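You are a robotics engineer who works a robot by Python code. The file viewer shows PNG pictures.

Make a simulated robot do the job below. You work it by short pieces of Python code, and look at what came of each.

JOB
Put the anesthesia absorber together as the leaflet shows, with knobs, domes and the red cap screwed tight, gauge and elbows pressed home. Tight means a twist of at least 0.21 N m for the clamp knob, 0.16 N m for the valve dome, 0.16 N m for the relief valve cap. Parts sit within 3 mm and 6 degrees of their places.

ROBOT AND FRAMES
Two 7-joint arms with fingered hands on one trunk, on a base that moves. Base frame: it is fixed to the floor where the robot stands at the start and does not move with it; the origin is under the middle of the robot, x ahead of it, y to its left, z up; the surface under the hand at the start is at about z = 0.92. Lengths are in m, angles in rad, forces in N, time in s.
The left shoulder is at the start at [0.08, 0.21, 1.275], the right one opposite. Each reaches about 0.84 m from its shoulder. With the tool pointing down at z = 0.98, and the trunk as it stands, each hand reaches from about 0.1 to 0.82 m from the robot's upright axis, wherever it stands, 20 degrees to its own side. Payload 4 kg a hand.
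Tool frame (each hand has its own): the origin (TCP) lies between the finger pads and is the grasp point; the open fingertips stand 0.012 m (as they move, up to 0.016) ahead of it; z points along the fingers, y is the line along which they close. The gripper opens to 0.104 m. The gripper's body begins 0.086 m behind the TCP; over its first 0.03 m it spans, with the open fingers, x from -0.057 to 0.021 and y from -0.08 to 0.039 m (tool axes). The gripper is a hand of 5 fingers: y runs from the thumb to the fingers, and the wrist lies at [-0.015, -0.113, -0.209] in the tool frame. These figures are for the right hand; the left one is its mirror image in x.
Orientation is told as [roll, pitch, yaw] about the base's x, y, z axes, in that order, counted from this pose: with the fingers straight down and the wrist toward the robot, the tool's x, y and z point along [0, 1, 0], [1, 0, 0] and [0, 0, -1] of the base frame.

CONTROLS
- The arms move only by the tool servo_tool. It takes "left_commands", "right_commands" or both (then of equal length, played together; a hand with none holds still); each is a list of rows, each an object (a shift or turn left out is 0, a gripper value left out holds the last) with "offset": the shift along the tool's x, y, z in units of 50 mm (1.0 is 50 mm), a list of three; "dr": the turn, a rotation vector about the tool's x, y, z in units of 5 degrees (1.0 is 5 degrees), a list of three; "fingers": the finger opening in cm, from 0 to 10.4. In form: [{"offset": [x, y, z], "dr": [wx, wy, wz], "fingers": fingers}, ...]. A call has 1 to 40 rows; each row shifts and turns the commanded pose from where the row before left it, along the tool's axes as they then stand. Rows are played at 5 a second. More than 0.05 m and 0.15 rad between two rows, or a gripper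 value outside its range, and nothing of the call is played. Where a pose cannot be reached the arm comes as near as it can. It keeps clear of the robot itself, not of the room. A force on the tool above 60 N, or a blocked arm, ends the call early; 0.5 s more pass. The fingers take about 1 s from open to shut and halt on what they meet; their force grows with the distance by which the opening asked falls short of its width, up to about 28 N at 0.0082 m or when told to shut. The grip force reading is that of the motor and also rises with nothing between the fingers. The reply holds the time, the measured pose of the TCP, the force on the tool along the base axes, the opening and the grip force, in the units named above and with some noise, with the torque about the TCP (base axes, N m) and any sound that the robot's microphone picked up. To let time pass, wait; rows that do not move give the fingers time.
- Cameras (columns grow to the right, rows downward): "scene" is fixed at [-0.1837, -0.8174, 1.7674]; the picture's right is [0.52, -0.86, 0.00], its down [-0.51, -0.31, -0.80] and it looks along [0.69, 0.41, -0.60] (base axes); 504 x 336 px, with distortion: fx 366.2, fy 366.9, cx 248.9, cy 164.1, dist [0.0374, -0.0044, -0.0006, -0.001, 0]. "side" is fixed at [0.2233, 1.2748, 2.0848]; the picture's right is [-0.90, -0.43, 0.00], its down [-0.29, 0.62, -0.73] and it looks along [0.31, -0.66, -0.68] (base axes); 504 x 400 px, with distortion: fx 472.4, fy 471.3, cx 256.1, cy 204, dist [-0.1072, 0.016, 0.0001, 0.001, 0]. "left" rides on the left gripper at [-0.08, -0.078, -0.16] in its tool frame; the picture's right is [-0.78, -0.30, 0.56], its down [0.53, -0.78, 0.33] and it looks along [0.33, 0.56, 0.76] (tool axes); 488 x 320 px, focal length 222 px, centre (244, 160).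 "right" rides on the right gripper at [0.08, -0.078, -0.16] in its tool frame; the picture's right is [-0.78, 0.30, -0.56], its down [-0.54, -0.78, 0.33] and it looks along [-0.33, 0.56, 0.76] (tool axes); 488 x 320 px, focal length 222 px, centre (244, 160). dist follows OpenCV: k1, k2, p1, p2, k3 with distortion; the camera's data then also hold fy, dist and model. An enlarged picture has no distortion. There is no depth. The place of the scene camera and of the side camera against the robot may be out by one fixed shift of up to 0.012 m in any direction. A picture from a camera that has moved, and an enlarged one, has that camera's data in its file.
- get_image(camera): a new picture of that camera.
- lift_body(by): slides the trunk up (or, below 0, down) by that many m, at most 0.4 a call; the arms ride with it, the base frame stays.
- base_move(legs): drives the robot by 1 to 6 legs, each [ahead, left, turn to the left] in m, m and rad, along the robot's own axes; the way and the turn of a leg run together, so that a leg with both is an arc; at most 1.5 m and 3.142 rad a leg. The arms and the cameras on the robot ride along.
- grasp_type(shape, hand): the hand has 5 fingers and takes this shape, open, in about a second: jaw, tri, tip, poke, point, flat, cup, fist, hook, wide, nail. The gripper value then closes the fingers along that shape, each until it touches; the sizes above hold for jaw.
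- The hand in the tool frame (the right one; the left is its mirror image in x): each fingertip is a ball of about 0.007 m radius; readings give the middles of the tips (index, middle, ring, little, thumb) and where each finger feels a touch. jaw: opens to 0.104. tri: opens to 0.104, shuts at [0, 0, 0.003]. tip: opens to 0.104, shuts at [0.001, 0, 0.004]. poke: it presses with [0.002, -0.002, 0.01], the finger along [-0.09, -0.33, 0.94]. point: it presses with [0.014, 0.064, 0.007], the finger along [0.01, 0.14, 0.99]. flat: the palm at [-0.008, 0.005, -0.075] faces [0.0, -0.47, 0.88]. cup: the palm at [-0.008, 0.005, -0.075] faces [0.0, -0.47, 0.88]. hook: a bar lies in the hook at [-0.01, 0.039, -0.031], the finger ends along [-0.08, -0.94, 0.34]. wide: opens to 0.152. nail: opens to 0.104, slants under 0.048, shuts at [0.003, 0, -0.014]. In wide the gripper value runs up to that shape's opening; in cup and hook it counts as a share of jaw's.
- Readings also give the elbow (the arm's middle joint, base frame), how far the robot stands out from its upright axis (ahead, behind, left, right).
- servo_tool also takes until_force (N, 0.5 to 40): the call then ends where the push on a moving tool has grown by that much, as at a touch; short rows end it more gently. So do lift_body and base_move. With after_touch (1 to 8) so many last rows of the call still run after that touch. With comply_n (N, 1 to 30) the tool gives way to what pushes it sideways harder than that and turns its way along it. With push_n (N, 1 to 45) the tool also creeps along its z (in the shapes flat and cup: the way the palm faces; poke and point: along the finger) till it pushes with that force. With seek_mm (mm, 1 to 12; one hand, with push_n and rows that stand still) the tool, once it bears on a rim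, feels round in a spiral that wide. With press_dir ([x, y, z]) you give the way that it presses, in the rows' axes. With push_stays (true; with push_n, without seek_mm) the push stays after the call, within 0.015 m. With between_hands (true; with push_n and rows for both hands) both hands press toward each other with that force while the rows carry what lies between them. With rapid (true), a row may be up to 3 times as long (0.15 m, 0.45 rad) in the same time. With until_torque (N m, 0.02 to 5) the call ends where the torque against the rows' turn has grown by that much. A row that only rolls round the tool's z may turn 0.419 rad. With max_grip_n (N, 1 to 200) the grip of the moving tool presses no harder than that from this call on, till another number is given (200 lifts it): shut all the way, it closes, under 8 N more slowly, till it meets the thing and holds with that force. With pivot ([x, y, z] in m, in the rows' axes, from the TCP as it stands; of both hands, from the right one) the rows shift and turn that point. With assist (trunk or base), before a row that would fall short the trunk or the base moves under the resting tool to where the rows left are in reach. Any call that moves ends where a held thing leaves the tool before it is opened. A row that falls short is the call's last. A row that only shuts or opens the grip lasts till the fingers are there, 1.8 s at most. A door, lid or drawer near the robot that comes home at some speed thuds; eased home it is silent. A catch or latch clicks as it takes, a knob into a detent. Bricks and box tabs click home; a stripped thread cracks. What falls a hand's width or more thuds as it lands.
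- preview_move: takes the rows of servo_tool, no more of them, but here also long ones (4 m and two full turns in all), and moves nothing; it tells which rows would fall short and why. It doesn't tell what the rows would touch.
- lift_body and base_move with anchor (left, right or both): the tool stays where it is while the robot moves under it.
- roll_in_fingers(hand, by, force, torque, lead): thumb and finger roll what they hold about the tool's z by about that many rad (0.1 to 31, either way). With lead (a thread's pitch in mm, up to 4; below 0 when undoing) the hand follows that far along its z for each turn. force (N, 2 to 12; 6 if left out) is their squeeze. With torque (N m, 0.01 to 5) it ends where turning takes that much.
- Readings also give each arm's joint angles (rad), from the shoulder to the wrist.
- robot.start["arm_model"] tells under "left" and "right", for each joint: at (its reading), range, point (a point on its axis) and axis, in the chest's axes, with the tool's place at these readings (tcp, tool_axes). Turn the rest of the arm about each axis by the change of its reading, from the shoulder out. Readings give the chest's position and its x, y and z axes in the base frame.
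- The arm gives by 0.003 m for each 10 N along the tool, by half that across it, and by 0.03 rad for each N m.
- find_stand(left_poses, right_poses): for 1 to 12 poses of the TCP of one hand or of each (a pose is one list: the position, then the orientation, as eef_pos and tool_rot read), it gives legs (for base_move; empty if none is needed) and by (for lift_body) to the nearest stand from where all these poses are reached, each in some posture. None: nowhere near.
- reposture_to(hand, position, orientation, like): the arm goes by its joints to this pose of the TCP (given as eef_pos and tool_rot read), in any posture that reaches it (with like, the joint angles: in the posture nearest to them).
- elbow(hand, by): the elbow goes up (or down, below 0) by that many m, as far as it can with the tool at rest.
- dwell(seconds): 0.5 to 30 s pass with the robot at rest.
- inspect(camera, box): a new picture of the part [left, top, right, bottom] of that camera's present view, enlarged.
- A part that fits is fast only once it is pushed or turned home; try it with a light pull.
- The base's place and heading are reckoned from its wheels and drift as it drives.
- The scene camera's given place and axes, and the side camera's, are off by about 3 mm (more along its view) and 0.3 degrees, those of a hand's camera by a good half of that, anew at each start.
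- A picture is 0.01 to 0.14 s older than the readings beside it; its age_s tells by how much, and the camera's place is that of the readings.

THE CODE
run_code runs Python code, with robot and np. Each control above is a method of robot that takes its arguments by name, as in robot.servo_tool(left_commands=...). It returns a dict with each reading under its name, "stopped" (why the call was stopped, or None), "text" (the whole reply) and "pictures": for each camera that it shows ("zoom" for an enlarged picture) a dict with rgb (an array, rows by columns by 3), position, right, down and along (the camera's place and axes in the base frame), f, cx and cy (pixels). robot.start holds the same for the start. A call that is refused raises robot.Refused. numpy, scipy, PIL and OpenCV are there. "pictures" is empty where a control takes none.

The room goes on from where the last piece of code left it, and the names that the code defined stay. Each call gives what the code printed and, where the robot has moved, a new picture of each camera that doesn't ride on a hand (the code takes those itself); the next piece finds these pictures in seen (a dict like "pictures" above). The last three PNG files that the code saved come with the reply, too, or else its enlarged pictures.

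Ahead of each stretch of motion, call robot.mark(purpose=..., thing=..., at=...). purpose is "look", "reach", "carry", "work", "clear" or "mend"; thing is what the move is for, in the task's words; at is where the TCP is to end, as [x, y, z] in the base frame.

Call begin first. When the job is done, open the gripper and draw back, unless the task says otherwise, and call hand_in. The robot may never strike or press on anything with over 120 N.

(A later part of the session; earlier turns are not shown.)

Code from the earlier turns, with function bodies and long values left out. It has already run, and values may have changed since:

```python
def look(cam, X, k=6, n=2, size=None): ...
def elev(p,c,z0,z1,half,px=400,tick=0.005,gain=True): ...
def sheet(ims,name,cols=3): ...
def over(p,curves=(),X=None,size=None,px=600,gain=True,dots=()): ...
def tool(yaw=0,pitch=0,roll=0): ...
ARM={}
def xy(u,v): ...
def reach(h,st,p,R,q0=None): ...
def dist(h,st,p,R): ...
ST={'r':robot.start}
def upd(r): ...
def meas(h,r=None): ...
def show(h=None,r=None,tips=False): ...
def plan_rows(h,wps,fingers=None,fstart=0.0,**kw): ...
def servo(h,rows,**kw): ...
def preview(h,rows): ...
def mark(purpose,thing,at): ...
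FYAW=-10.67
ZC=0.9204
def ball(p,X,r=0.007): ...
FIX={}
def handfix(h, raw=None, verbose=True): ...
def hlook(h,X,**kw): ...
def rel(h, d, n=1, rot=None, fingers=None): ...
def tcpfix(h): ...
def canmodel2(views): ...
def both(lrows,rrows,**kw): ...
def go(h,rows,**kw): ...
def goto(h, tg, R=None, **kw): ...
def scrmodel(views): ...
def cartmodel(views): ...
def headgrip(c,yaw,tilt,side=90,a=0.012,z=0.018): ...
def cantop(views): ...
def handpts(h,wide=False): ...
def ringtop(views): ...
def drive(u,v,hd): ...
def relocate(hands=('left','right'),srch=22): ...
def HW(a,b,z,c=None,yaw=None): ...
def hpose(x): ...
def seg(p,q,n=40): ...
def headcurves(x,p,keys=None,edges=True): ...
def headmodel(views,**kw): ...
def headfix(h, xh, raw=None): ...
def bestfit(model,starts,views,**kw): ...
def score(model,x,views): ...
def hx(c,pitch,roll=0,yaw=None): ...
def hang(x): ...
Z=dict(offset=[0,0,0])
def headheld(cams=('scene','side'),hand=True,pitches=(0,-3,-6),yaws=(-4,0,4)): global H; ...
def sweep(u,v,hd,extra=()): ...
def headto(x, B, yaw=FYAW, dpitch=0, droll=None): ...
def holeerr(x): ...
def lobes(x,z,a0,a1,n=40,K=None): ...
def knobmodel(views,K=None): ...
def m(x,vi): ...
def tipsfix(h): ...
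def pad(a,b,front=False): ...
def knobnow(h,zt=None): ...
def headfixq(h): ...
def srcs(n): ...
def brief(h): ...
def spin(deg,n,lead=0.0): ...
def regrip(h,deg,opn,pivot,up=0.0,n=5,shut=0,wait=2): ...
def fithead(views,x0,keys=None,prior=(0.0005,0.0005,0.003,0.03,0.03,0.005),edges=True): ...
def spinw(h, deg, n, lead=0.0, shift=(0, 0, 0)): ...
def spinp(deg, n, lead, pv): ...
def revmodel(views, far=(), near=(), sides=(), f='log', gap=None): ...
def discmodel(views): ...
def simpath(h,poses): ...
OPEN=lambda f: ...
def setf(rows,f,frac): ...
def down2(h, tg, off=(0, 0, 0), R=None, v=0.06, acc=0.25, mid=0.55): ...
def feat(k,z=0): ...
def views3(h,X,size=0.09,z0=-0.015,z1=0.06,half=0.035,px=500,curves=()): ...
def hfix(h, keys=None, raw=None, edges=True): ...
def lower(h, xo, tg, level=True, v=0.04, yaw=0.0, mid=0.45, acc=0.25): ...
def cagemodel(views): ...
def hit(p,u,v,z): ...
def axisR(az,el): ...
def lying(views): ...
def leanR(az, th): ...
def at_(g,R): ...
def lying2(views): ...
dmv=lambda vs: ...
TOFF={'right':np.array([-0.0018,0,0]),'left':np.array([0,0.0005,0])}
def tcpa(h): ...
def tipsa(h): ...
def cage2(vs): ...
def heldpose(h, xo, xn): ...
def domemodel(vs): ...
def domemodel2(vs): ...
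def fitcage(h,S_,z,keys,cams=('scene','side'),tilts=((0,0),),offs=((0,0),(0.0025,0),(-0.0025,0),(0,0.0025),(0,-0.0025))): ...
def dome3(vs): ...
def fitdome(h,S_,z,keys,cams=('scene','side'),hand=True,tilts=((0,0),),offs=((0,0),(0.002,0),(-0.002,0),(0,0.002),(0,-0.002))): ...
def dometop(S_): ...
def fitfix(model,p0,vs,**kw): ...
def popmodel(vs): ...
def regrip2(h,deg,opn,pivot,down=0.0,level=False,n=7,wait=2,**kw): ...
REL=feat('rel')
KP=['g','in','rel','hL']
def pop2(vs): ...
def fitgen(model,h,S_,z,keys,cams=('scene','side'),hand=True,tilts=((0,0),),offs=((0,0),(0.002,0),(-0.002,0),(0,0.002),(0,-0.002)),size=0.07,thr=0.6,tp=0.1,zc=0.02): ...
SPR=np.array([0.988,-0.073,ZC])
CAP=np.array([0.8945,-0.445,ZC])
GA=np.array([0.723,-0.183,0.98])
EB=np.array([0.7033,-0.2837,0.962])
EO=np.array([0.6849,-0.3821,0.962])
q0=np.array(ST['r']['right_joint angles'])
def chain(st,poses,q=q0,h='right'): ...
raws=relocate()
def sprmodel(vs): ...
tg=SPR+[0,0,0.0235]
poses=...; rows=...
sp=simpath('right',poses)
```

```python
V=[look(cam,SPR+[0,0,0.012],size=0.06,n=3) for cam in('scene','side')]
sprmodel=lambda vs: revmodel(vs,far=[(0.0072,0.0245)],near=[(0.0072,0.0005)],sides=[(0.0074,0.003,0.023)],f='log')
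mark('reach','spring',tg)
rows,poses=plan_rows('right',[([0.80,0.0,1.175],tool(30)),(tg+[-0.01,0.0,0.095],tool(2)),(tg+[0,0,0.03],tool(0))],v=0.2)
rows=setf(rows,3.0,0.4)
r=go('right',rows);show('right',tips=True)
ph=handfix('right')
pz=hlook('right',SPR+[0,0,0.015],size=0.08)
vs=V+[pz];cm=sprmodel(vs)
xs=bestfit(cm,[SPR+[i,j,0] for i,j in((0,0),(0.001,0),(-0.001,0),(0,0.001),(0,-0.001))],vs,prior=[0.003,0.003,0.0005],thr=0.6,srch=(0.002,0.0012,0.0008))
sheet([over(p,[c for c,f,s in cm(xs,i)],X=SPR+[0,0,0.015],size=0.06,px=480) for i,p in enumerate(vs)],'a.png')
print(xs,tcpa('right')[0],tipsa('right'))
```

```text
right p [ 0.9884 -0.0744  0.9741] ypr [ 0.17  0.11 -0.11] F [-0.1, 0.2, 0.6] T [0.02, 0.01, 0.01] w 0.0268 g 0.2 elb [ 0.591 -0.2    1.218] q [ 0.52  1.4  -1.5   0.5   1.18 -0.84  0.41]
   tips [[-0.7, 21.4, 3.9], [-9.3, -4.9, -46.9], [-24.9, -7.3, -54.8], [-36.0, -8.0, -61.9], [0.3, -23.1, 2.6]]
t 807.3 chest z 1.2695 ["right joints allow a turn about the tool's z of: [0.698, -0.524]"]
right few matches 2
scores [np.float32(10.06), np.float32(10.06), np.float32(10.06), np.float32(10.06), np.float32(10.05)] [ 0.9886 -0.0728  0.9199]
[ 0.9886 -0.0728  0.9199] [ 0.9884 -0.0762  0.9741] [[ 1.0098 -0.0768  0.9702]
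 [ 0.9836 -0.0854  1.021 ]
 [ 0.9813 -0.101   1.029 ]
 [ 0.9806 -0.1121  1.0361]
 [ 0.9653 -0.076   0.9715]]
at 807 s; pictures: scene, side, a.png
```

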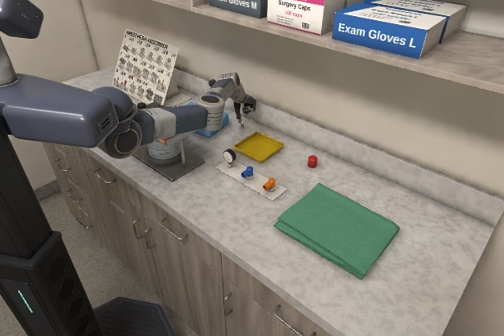

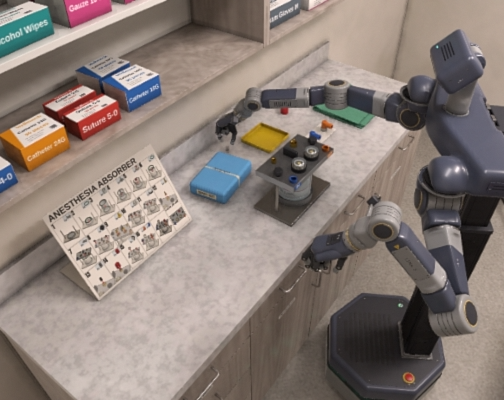

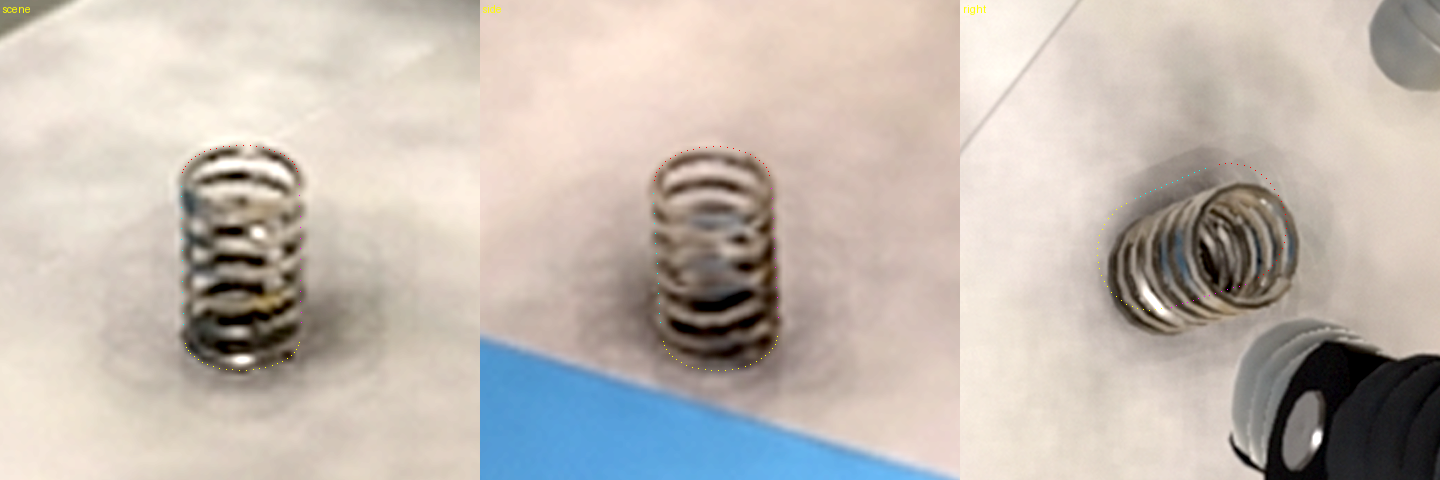

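```python
cm1=sprmodel([pz])
xh=bestfit(cm1,[xs+[i,j,0] for i in(-0.004,-0.003,-0.002) for j in(-0.002,0,0.002)],[pz],prior=[0.003,0.003,0.0001],thr=0.6,srch=(0.0012,0.0008))
print('hand sees',(xh-xs)*1000)
FIX['right']=np.r_[-(xh-xs),0,0,0]
T=tipsa('right');print(tcpa('right')[0],T[[0,4]])
V2=[look(cam,SPR+[0,0,0.04],size=0.11,n=3) for cam in('scene','side')]
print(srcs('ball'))
ims=[over(p,[ball(p,T[0],0.007),ball(p,T[4],0.007)]+[c for c,f,s in sprmodel([p])(xs,0)],X=SPR+[0,0,0.04],size=0.10,px=500) for p in V2]
pz2=hlook('right',SPR+[0,0,0.03],size=0.11)
ims.append(over(pz2,[ball(pz2,T[0],0.007),ball(pz2,T[4],0.007)]+[c for c,f,s in sprmodel([pz2])(xs,0)],X=SPR+[0,0,0.035],size=0.09,px=500))
sheet(ims,'a.png')
```

```text
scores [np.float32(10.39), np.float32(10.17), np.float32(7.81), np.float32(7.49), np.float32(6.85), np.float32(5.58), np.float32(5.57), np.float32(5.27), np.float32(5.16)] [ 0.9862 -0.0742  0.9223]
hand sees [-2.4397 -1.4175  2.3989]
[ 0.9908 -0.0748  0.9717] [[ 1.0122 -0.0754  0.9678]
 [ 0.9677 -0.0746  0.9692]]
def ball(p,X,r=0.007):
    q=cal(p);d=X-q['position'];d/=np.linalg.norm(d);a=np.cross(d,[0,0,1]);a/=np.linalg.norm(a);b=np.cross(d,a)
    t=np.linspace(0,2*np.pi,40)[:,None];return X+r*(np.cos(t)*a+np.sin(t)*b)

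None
at 807 s; pictures: a.png
```

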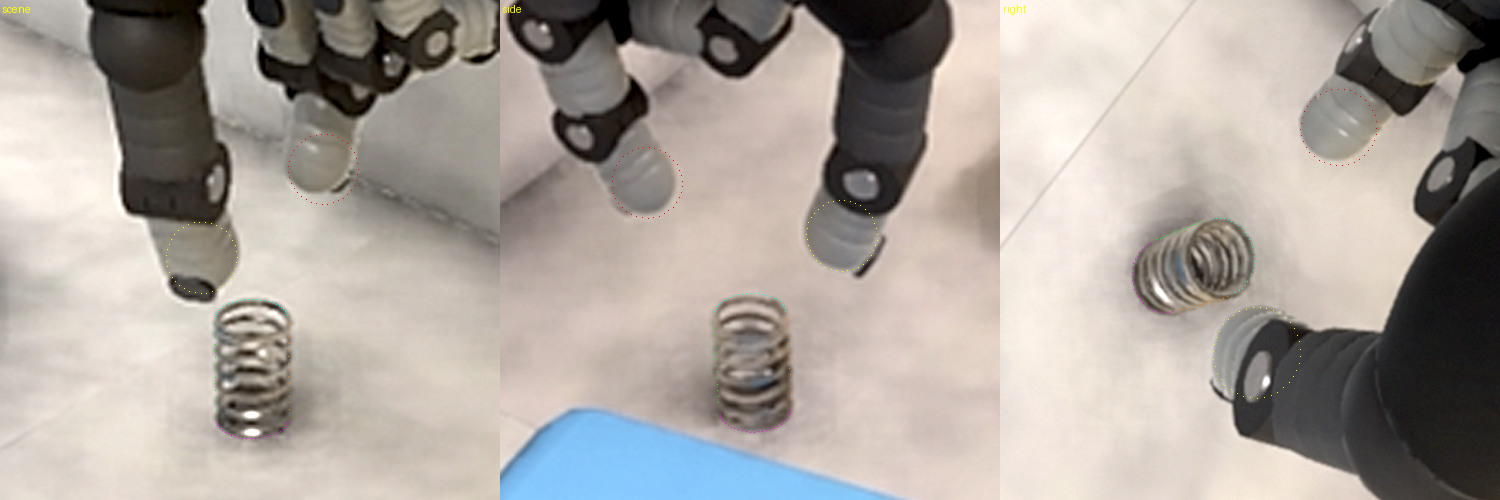

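```python
FIX['right']=np.r_[0.0022,0.0019,-0.0015,0,0,0]
tg=np.array([0.9886,-0.0732,0.9427])
rows=down2('right',tg,off=tcpfix('right')[1]@TOFF['right'],v=0.06)
rows=setf(rows,2.4,0.5)
r=go('right',rows+[Z]);brief('right')
T=tipsa('right');print(tcpa('right')[0],T[[0,4]])
V2=[look(cam,SPR+[0,0,0.02],size=0.08,n=3) for cam in('scene','side')]+[hlook('right',SPR+[0,0,0.02],size=0.08)]
ims=[over(p,[ball(p,T[0],0.0065),ball(p,T[4],0.007)]+[c for c,f,s in sprmodel([p])(xs,0)],X=SPR+[0,0,0.02],size=0.07,px=500) for p in V2]
sheet(ims,'a.png')
```

```text
right [ 0.9868 -0.0722  0.9438] [ 0.3  0.1 -0.1] F [-0.1, 0.9, 0.7] T [-0.01, 0.0, -0.02] w 0.0244 g 0.0 t 809.0 | None []
[ 0.989  -0.0721  0.9423] [[ 1.0084 -0.0725  0.9379]
 [ 0.9689 -0.0709  0.9396]]
at 809 s; pictures: scene, side, a.png
```

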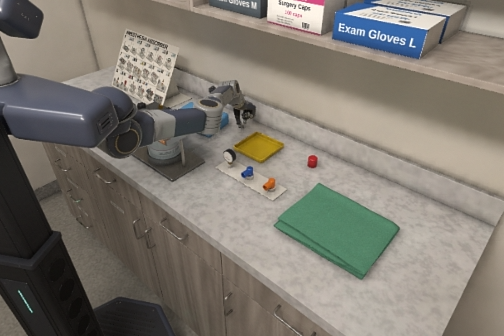

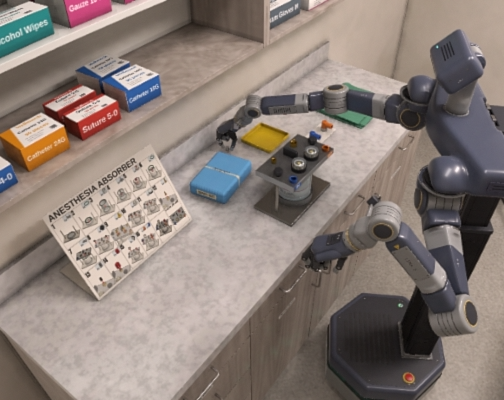

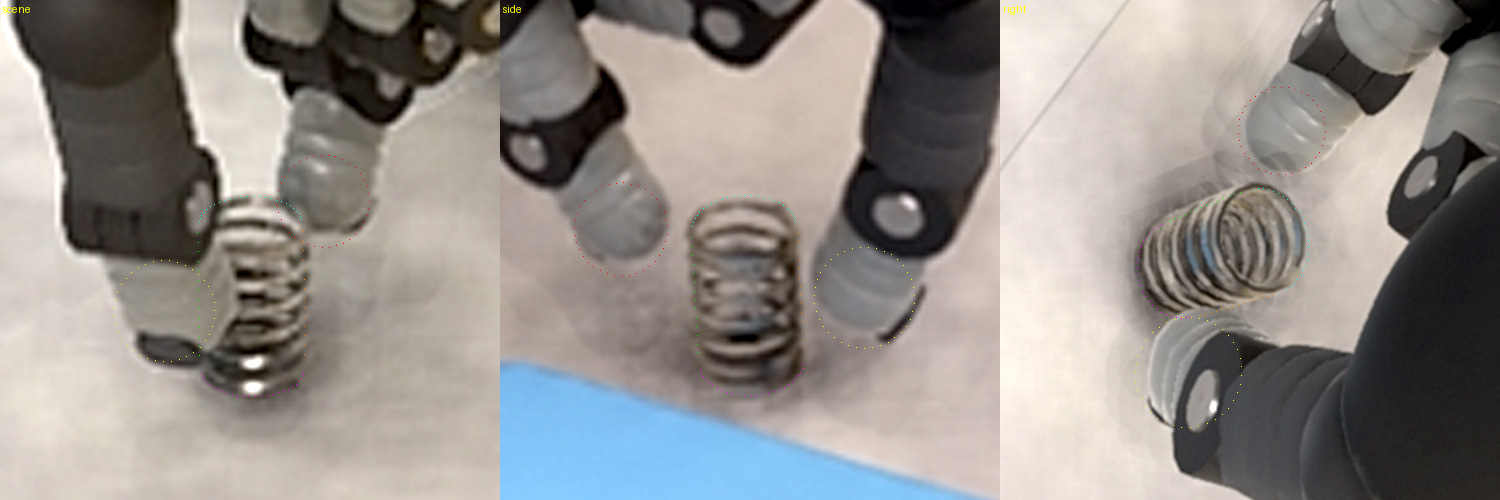

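```python
rows=rel('right',[0,-0.0003,-0.0018],1)+[Z,OPEN(0),Z]
r=servo('right',rows,max_grip_n=4);show('right',tips=True)
V2=[look(cam,SPR+[0,0,0.02],size=0.08,n=3) for cam in('scene','side')]+[hlook('right',SPR+[0,0,0.02],size=0.08)]
ims=[over(p,[c for c,f,s in sprmodel([p])(xs,0)],X=SPR+[0,0,0.02],size=0.06,px=500) for p in V2]
sheet(ims,'a.png')
```

```text
right p [ 0.9862 -0.0729  0.9427] ypr [ 0.29  0.11 -0.11] F [-0.2, 0.2, 0.0] T [0.02, -0.02, 0.05] w 0.0129 g 4.0 elb [ 0.593 -0.193  1.202] q [ 0.5   1.35 -1.5   0.45  1.16 -0.79  0.4 ]
   tips [[0.5, 13.0, 3.5], [-8.2, -4.5, -51.5], [-24.5, -6.5, -58.7], [-36.3, -8.4, -65.4], [-0.3, -12.8, 3.3]]
t 810.8 chest z 1.2695 ['left_mean force: [-0.01, -0.05, -0.15]', 'right_mean force: [0.12, -0.23, 0.11]', 'right_touch: [[0.0014, 0.0081, 0.0041], -, -, -, [0.0011, -0.0063, 0.0031]]', "right joints allow a turn about the tool's z of: [0.524, -0.349]"]
at 811 s; pictures: scene, side, a.png
```

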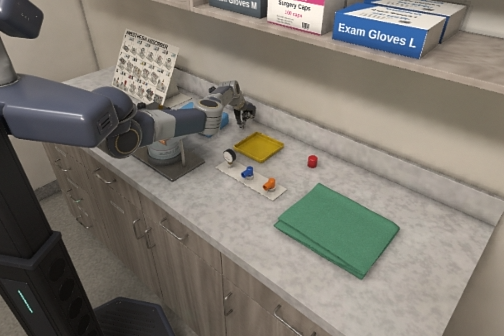

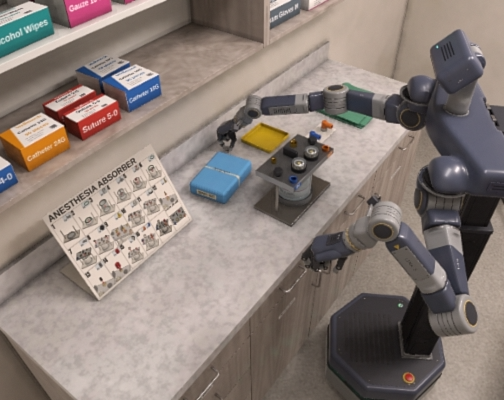

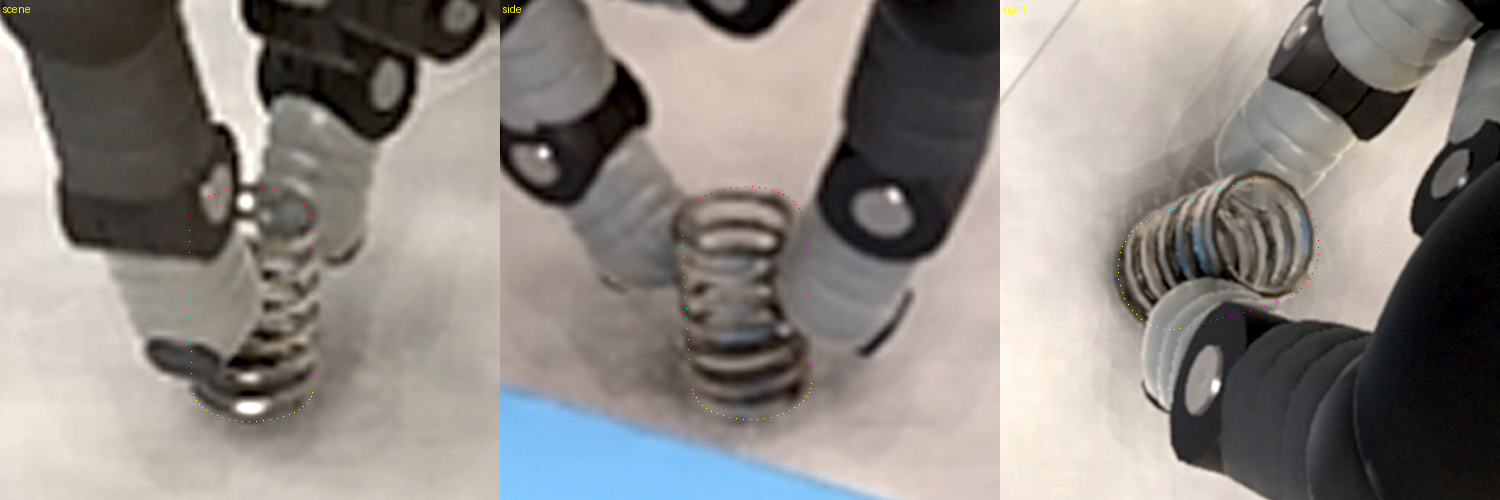

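```python
p,R=meas('right')
mark('carry','spring',REL+[0,0,0.027])
hv=np.array([0.6822,-0.0052,1.156])
rows,poses=plan_rows('right',[(p+[-0.002,0,0.05],tool(0)),([0.90,-0.06,1.11],tool(6)),([0.76,-0.025,1.178],tool(16)),(hv+[0.004,0,0.014],tool(20)),(hv,tool(20))],v=0.16,acc=0.3)
r=go('right',rows+[Z]);show('right',tips=True)
V,ims=views3('right',REL+[0,0,0.02],size=0.09,z0=-0.015,z1=0.055,half=0.035)
sheet(ims,'a.png')
```

```text
right p [ 0.682  -0.0042  1.1554] ypr [19.65 -0.29  0.34] F [-0.5, -0.2, -0.5] T [-0.05, 0.0, 0.03] w 0.0109 g 3.6 elb [ 0.514 -0.343  1.296] q [ 1.09  1.67 -1.25  1.99  1.29 -1.41  0.91]
   tips [[0.5, 13.0, 3.5], [-8.3, -4.3, -55.4], [-24.8, -6.1, -61.6], [-36.4, -7.0, -67.8], [0.3, -14.2, 2.3]]
t 814.7 chest z 1.2706 ['right_touch: [[0.0008, 0.0082, 0.004], -, -, -, [0.0008, -0.0078, 0.0024]]', "right joints allow a turn about the tool's z of: [0.175, -2.618]"]
at 815 s; pictures: scene, side, a.png
```

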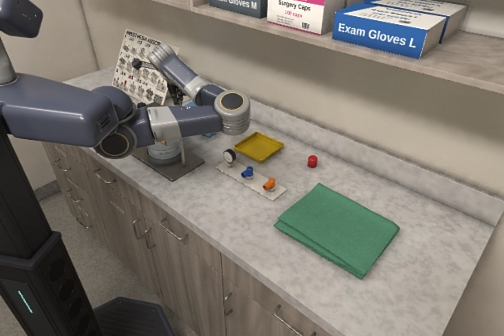

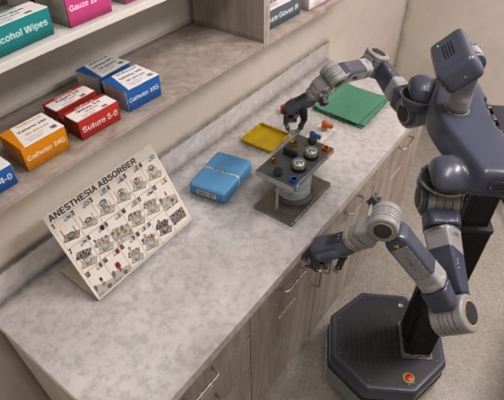

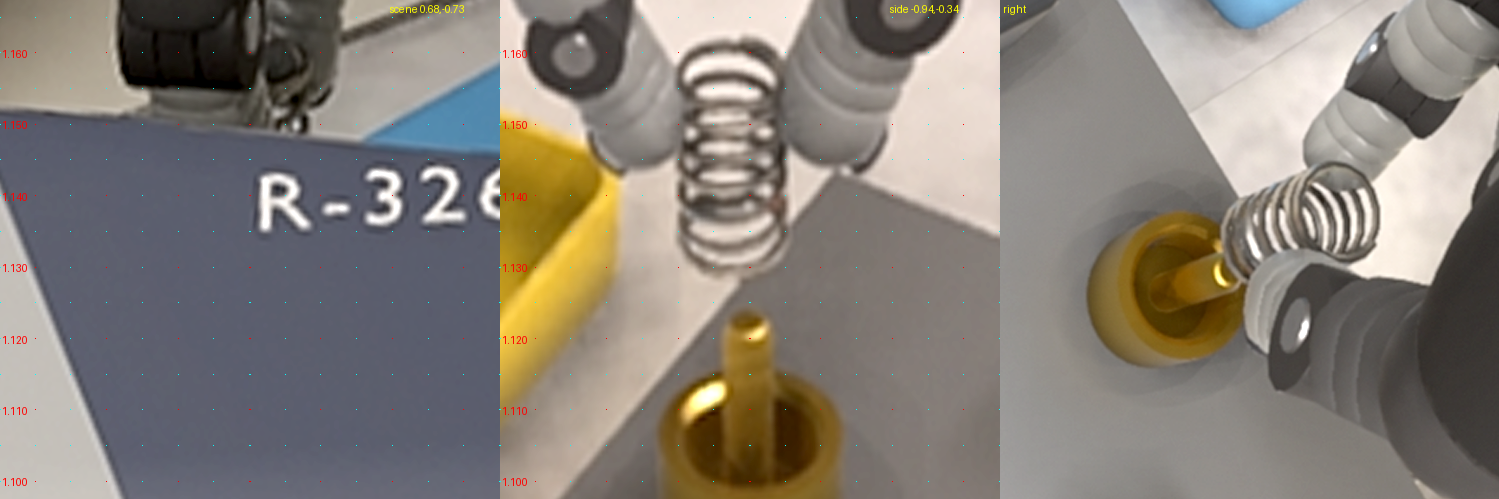

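```python
spr2=lambda vs: revmodel(vs,far=[(0.0074,0.0245)],near=[(0.0074,0.0005)],sides=[(0.0074,0.002,0.012)],f='log')
x=fitgen(spr2,'right',REL,[0.040,0.041,0.042],KP,cams=('side',),zc=0.04,tp=0.08,size=0.075,offs=((0.002,0),(0.002,0.002),(0.003,-0.001),(0.001,0.001)))
```

```text
right head fix mm [0.07 2.69 0.75] mrad [-1.72  0.7  -2.45]
scores [np.float32(12.23), np.float32(12.23), np.float32(12.23), np.float32(12.22), np.float32(12.22), np.float32(12.22), np.float32(12.21), np.float32(12.21), np.float32(12.21), np.float32(11.03), np.float32(10.83), np.float32(10.7)] [ 0.6829 -0.0023  1.1338 -0.0066  0.0074]
thing-seat mm [ 1.7431  2.0055 41.3158] tilt [-0.3763  0.4253]
at 815 s; pictures: a.png
```

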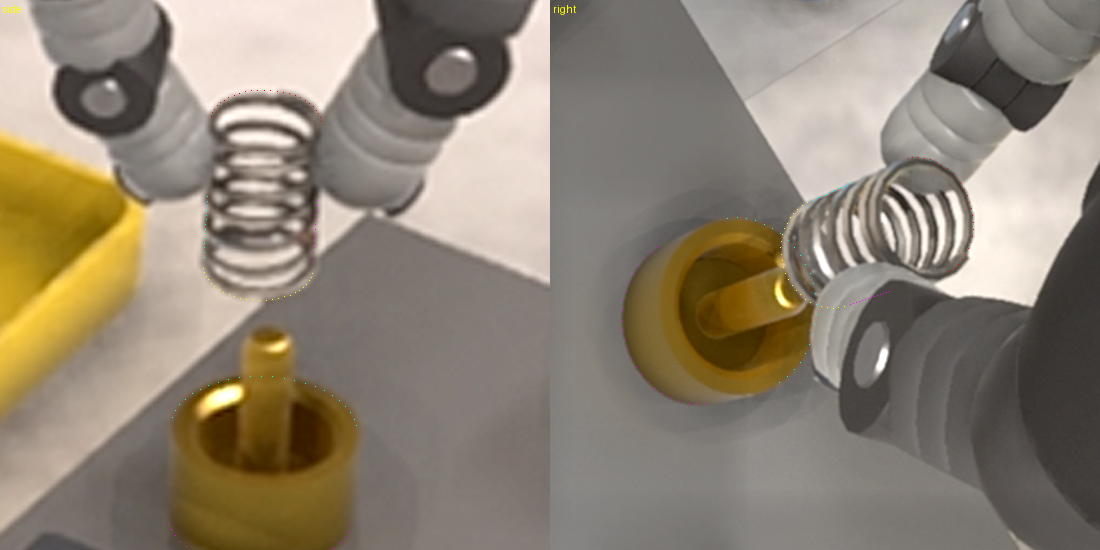

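```python
rows=lower('right',x,REL+[0.0001,0.0001,0.031],level=False,v=0.03)
r=go('right',rows+[Z]);brief('right')
x=fitgen(spr2,'right',REL,[0.030,0.031,0.032],KP,cams=('side',),zc=0.035,tp=0.05,size=0.075,offs=((0,0),(0.001,0.001),(-0.001,-0.001),(0.001,-0.001)))
```

```text
right [ 0.682  -0.0061  1.1445] [19.7 -0.2  0.3] F [-0.3, 0.0, 0.6] T [0.02, 0.0, 0.01] w 0.0109 g 4.3 t 815.7 | None []
right head fix mm [0.96 2.26 0.4 ] mrad [-1.6   1.19 -3.4 ]
scores [np.float32(11.5), np.float32(11.49), np.float32(11.47), np.float32(11.47), np.float32(11.43), np.float32(11.43), np.float32(11.42), np.float32(11.4), np.float32(11.4), np.float32(11.35), np.float32(9.93), np.float32(9.89)] [ 0.6816 -0.0042  1.1231 -0.0069  0.0064]
thing-seat mm [ 0.4553  0.1646 30.6802] tilt [-0.3953  0.3646]
at 816 s; pictures: scene, side, a.png
```

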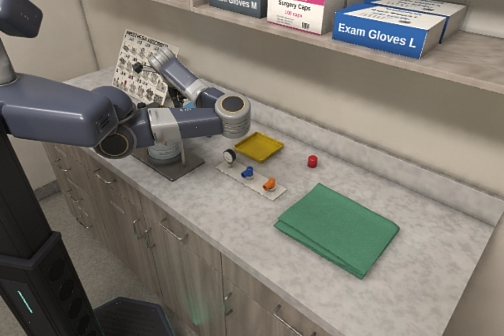

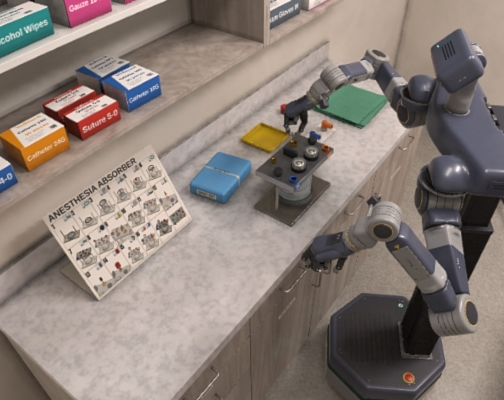

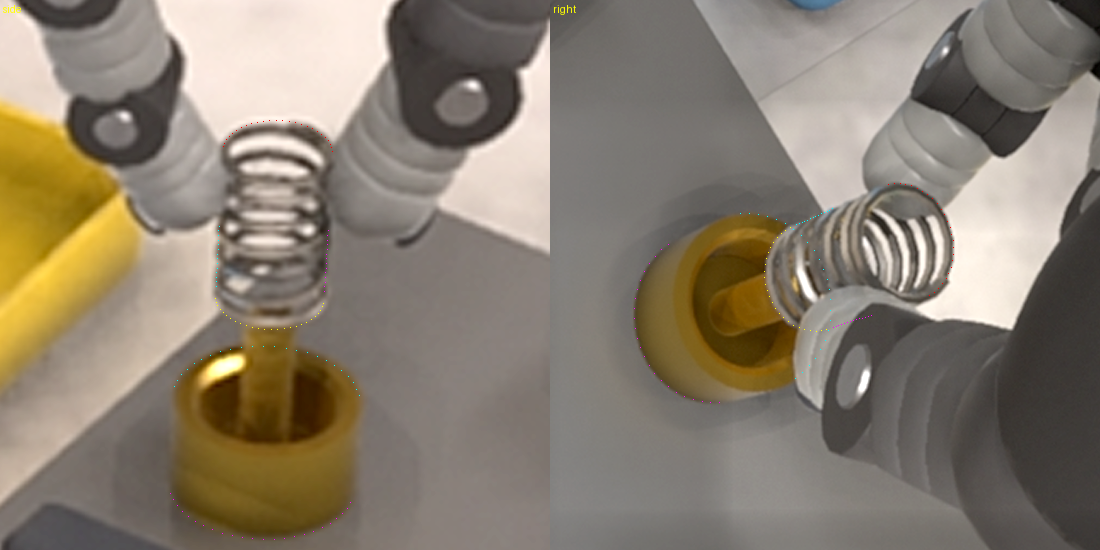

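```python
rows=rel('right',[-0.0002,0,-0.020],5)+rel('right',[0,0,-0.0075],3)
r=servo('right',rows,until_force=2.0);brief('right')
V,ims=views3('right',REL,size=0.07,z0=-0.005,z1=0.055,half=0.03)
sheet(ims[1:],'a.png')
```

```text
right [ 0.6804 -0.0055  1.119 ] [19.7 -0.2  0.3] F [1.3, 0.3, -0.2] T [-0.01, -0.01, -0.01] w 0.0128 g 3.9 t 817.6 | None []
at 818 s; pictures: scene, side, a.png
```

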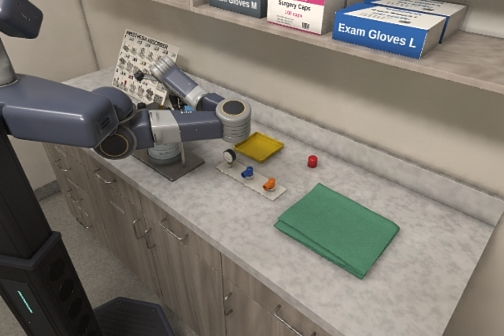

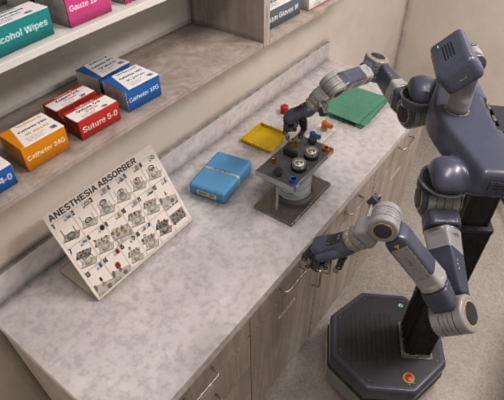

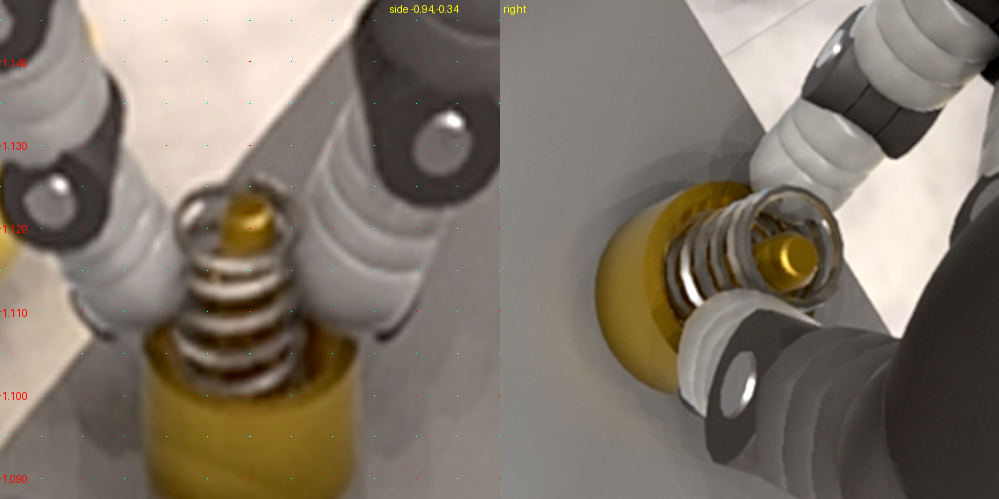

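```python
mark('clear','spring',[0.682,-0.005,1.17])
r=servo('right',[OPEN(2.6),Z]);brief('right')
p,R=meas('right')
tgc=CAP+[0,0,0.030]
rows,poses=plan_rows('right',[(p+[0,0,0.035],R),(p+[0.02,-0.04,0.06],tool(15)),([0.82,-0.30,1.12],tool(-15)),(tgc+[-0.004,0.006,0.075],tool(-28)),(tgc+[0,0,0.045],tool(-28))],v=0.22,acc=0.4)
print(len(rows),preview('right',rows))
mark('reach','red cap',tgc)
r=go('right',rows);brief('right')
r=upd(robot.grasp_type(shape='tri',hand='right'));show('right',tips=True)
V=[look(cam,REL+[0,0,0.02],size=0.07,n=3) for cam in('scene','side')]
ims=[elev(p,REL,REL[2]-0.005,REL[2]+0.055,0.03,px=450) for p in V]
sheet(ims,'a.png')
```

```text
right [ 0.6805 -0.0054  1.1185] [19.7 -0.2  0.3] F [0.0, 0.0, -0.4] T [0.02, -0.02, 0.02] w 0.0259 g 0.0 t 819.3 | None []
17 every row is in reach
right [ 0.8947 -0.4455  0.9953] [-27.8  -0.1  -0.5] F [0.4, -0.7, 0.5] T [-0.02, 0.04, 0.02] w 0.0259 g 0.0 t 823.9 | None []
right p [ 0.8944 -0.4454  0.9952] ypr [-27.84  -0.11  -0.46] F [0.8, 0.6, 0.2] T [-0.01, -0.04, 0.01] w 0.0932 g 0.0 elb [ 0.49  -0.357  1.21 ] q [ 1.17  1.38 -1.37  0.63  1.1  -0.92  0.33]
   tips [[8.5, 55.7, 3.2], [-9.3, 54.5, 4.0], [-25.3, -7.0, -55.0], [-35.8, -7.8, -61.8], [-0.2, -59.5, 1.6]]
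t 824.8 chest z 1.2715 []
at 828 s; pictures: scene, side, a.png
```

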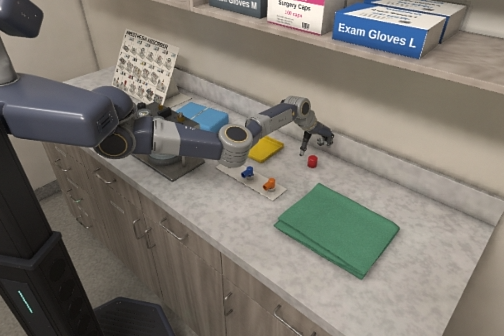

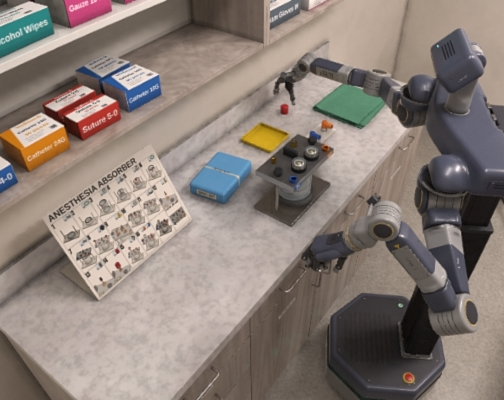

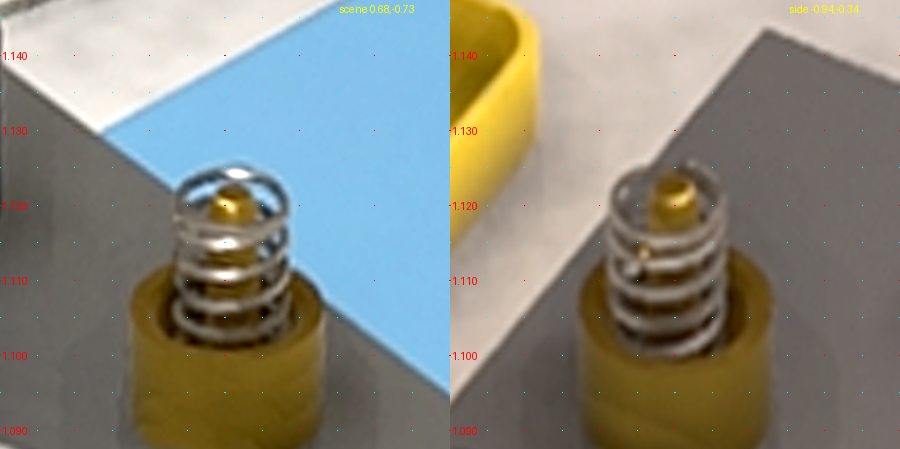

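```python
capmodel=lambda vs: revmodel(vs,far=[(0.0176,0.0335)],near=[(0.0177,0.0003)],sides=[(0.0177,0.003,0.026)],f='red')
V=[look(cam,CAP+[0,0,0.02],size=0.08,n=3) for cam in('scene','side')]
cm=capmodel(V)
xc=bestfit(cm,[CAP+[i,j,0] for i,j in((0,0),(0.001,0),(-0.001,0),(0,0.001),(0,-0.001))],V,prior=[0.003,0.003,0.0005],thr=0.6,srch=(0.002,0.0012,0.0008))
ph=handfix('right')
pz=hlook('right',CAP+[0,0,0.02],size=0.09)
cm1=capmodel([pz])
xh=bestfit(cm1,[xc+[i,j,0] for i,j in((0,0),(0.002,0),(-0.002,0),(0,0.002),(0,-0.002))],[pz],prior=[0.003,0.003,0.0005],thr=0.6,srch=(0.002,0.0012,0.0008))
print(xc,(xh-xc)*1000,tcpa('right')[0])
vs=V+[pz];cm=capmodel(vs)
T=tipsa('right')
ims=[over(p,[c for c,f,s in cm(xc,i)],X=CAP+[0,0,0.02],size=0.07,px=480) for i,p in enumerate(vs)]
V2=[look(cam,CAP+[0,0,0.06],size=0.17,n=3) for cam in('scene','side')]
ims+=[over(p,[ball(p,T[0],0.0065),ball(p,T[1],0.0065),ball(p,T[4],0.007)],X=CAP+[0,0,0.06],size=0.16,px=480) for p in V2]
sheet(ims,'a.png')
```

```text
scores [np.float32(15.0), np.float32(15.0), np.float32(15.0), np.float32(15.0), np.float32(15.0)] [ 0.8946 -0.4455  0.9207]
right n 81 map-minus-seen mm [2.76 1.02] mad [0.3  0.34] at [ 0.91 -0.36]
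right cam shift mm [ 2.75  0.21 -0.63] rot mrad [ 3.28 -0.72 -2.24] res 0.29
scores [np.float32(13.95), np.float32(13.95), np.float32(13.95), np.float32(13.95), np.float32(13.95)] [ 0.8946 -0.4445  0.9214]
[ 0.8946 -0.4455  0.9207] [-0.0904  0.9936  0.7375] [ 0.8962 -0.4463  0.9942]
at 851 s; pictures: a.png
```

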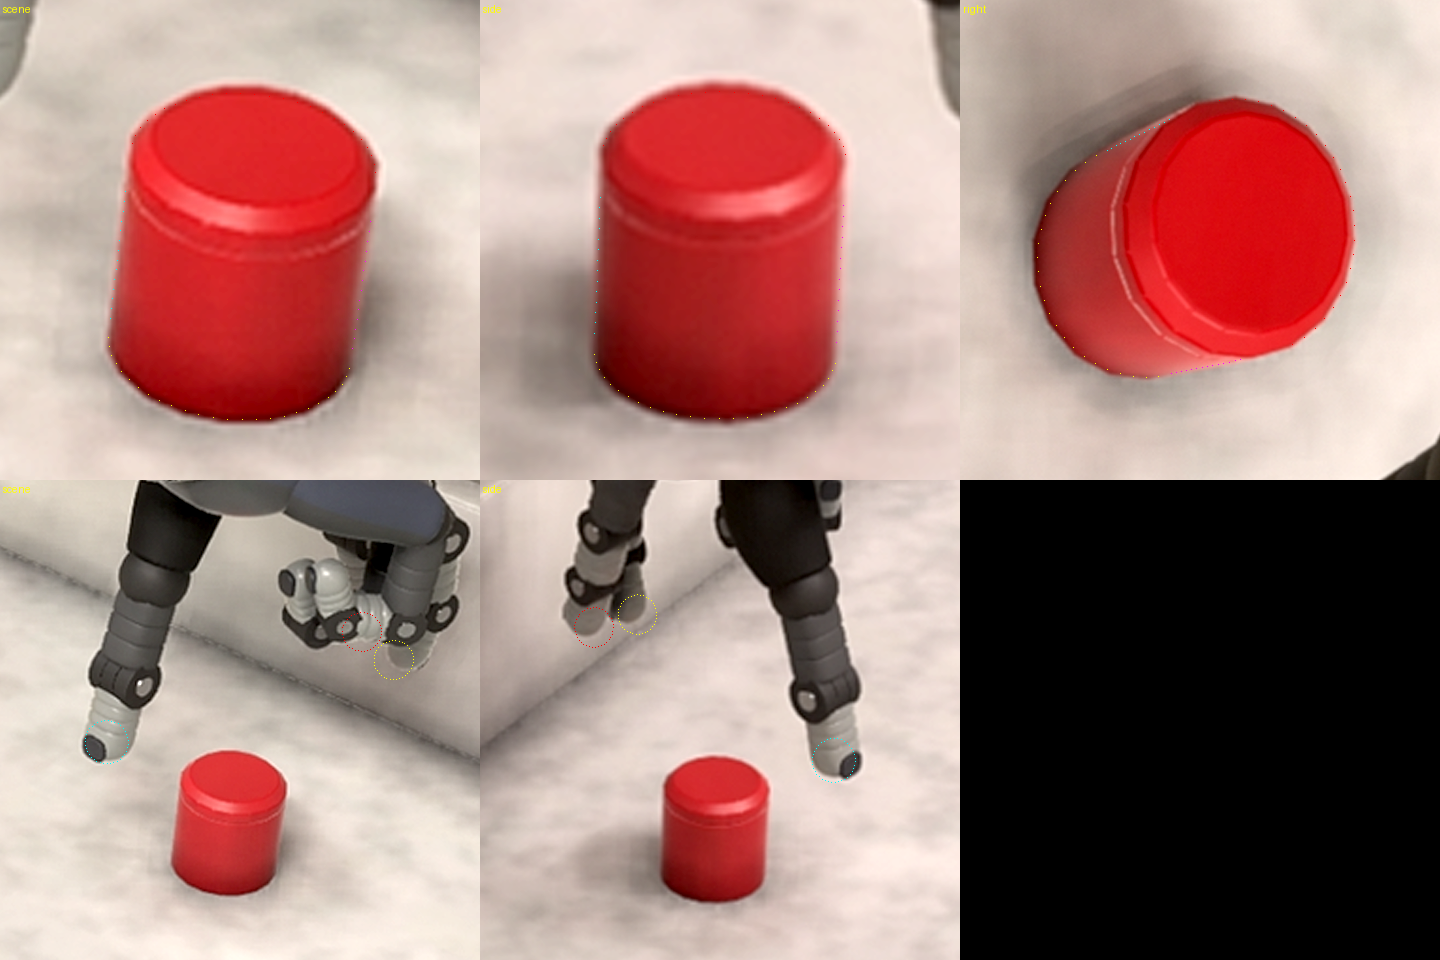

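```python
Rt=tcpfix('right')[1]
tg=np.r_[xc[:2]+[0,0.0004],ZC+0.0295]-Rt[:,1]*0.001
mark('reach','red cap',tg)
rows=down2('right',tg,off=Rt@TOFF['right'],v=0.08,R=tool(-28))
rows=setf(rows,5.0,0.0)
r=go('right',rows+[Z],max_grip_n=10);show('right',tips=True)
T=tipsa('right');print(tcpa('right')[0],T[[0,1,4]])
V2=[look(cam,CAP+[0,0,0.025],size=0.10,n=2) for cam in('scene','side')]+[hlook('right',CAP+[0,0,0.025],size=0.1)]
ims=[over(p,[ball(p,T[0],0.0065),ball(p,T[1],0.0065),ball(p,T[4],0.007)]+[c for c,f,s in capmodel([p])(xc,0)],X=CAP+[0,0,0.025],size=0.09,px=500) for p in V2]
sheet(ims,'a.png')
```

```text
right p [ 0.8932 -0.4425  0.9515] ypr [-27.96  -0.29   0.34] F [-0.1, 0.4, -0.3] T [0.04, 0.0, 0.01] w 0.049 g 0.0 elb [ 0.485 -0.351  1.19 ] q [ 1.16  1.3  -1.37  0.6   1.06 -0.83  0.33]
   tips [[9.6, 32.1, 4.3], [-9.0, 31.8, 3.2], [-25.3, -7.0, -55.0], [-35.8, -7.8, -61.8], [0.0, -31.5, 3.3]]
t 853.7 chest z 1.2715 ["right joints allow a turn about the tool's z of: [0.873, -0.524]"]
[ 0.895  -0.4434  0.9505] [[ 0.9279 -0.45    0.9464]
 [ 0.9188 -0.4663  0.9474]
 [ 0.8672 -0.4286  0.9471]]
at 854 s; pictures: scene, side, a.png
```

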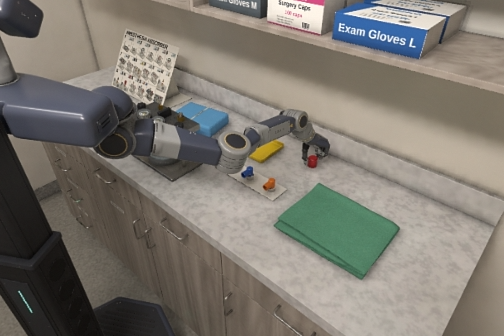

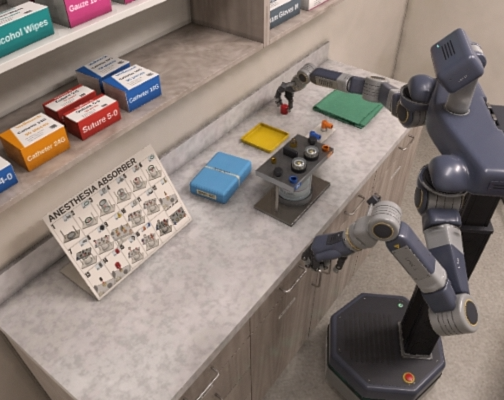

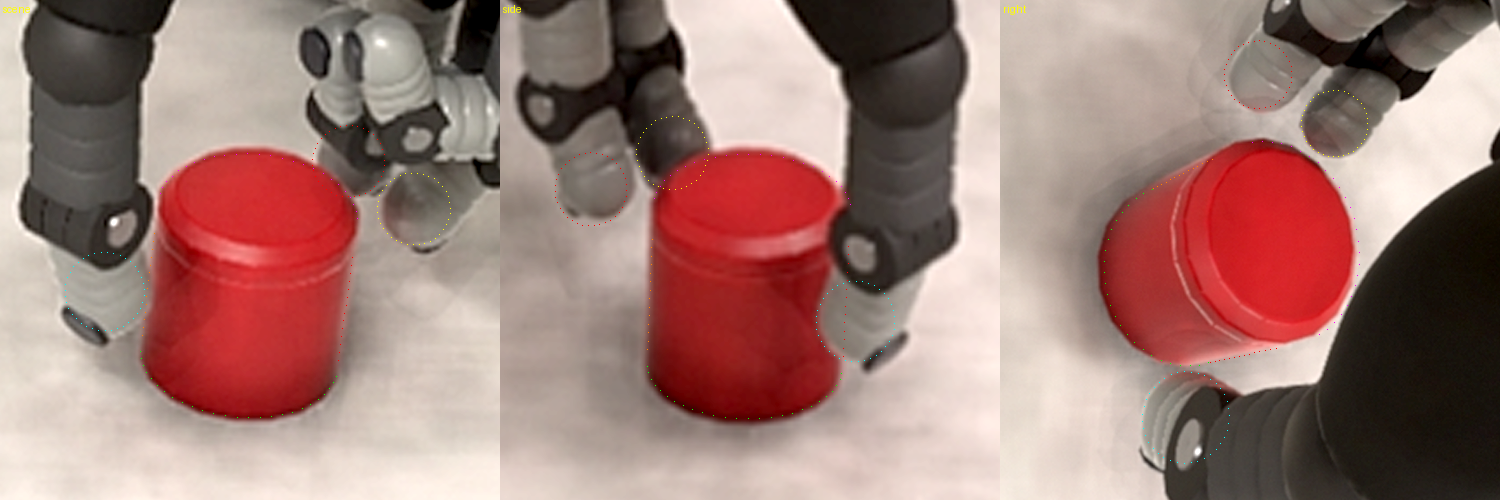

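```python
rows=rel('right',[-0.0011,-0.0012,-0.0005],1)+[OPEN(0),Z]
r=servo('right',rows,max_grip_n=10);show('right',tips=True)
V2=[look(cam,CAP+[0,0,0.025],size=0.10,n=2) for cam in('scene','side')]+[hlook('right',CAP+[0,0,0.025],size=0.1)]
ims=[over(p,[c for c,f,s in capmodel([p])(xc,0)],X=CAP+[0,0,0.025],size=0.08,px=500) for p in V2]
sheet(ims,'a.png')
```

```text
right p [ 0.8916 -0.4451  0.9512] ypr [-27.96  -0.29   0.34] F [-0.2, 0.0, 0.7] T [-0.02, -0.02, -0.04] w 0.0286 g 7.8 elb [ 0.485 -0.35   1.19 ] q [ 1.17  1.3  -1.37  0.6   1.06 -0.83  0.33]
   tips [[8.6, 22.3, 3.6], [-9.0, 21.1, 4.4], [-25.6, -6.9, -58.5], [-36.1, -7.9, -64.1], [0.0, -22.3, 2.4]]
t 855.4 chest z 1.2715 ['left_mean force: [0.11, 0.24, -0.24]', 'right_mean force: [0.0, 0.03, 0.56]', 'right_touch: [[0.0072, 0.0177, 0.0042], [-0.0054, 0.0165, 0.0034], -, -, [0.0006, -0.0165, 0.0022]]', "right joints allow a turn about the tool's z of: [0.873, -0.524]"]
at 855 s; pictures: scene, side, a.png
```

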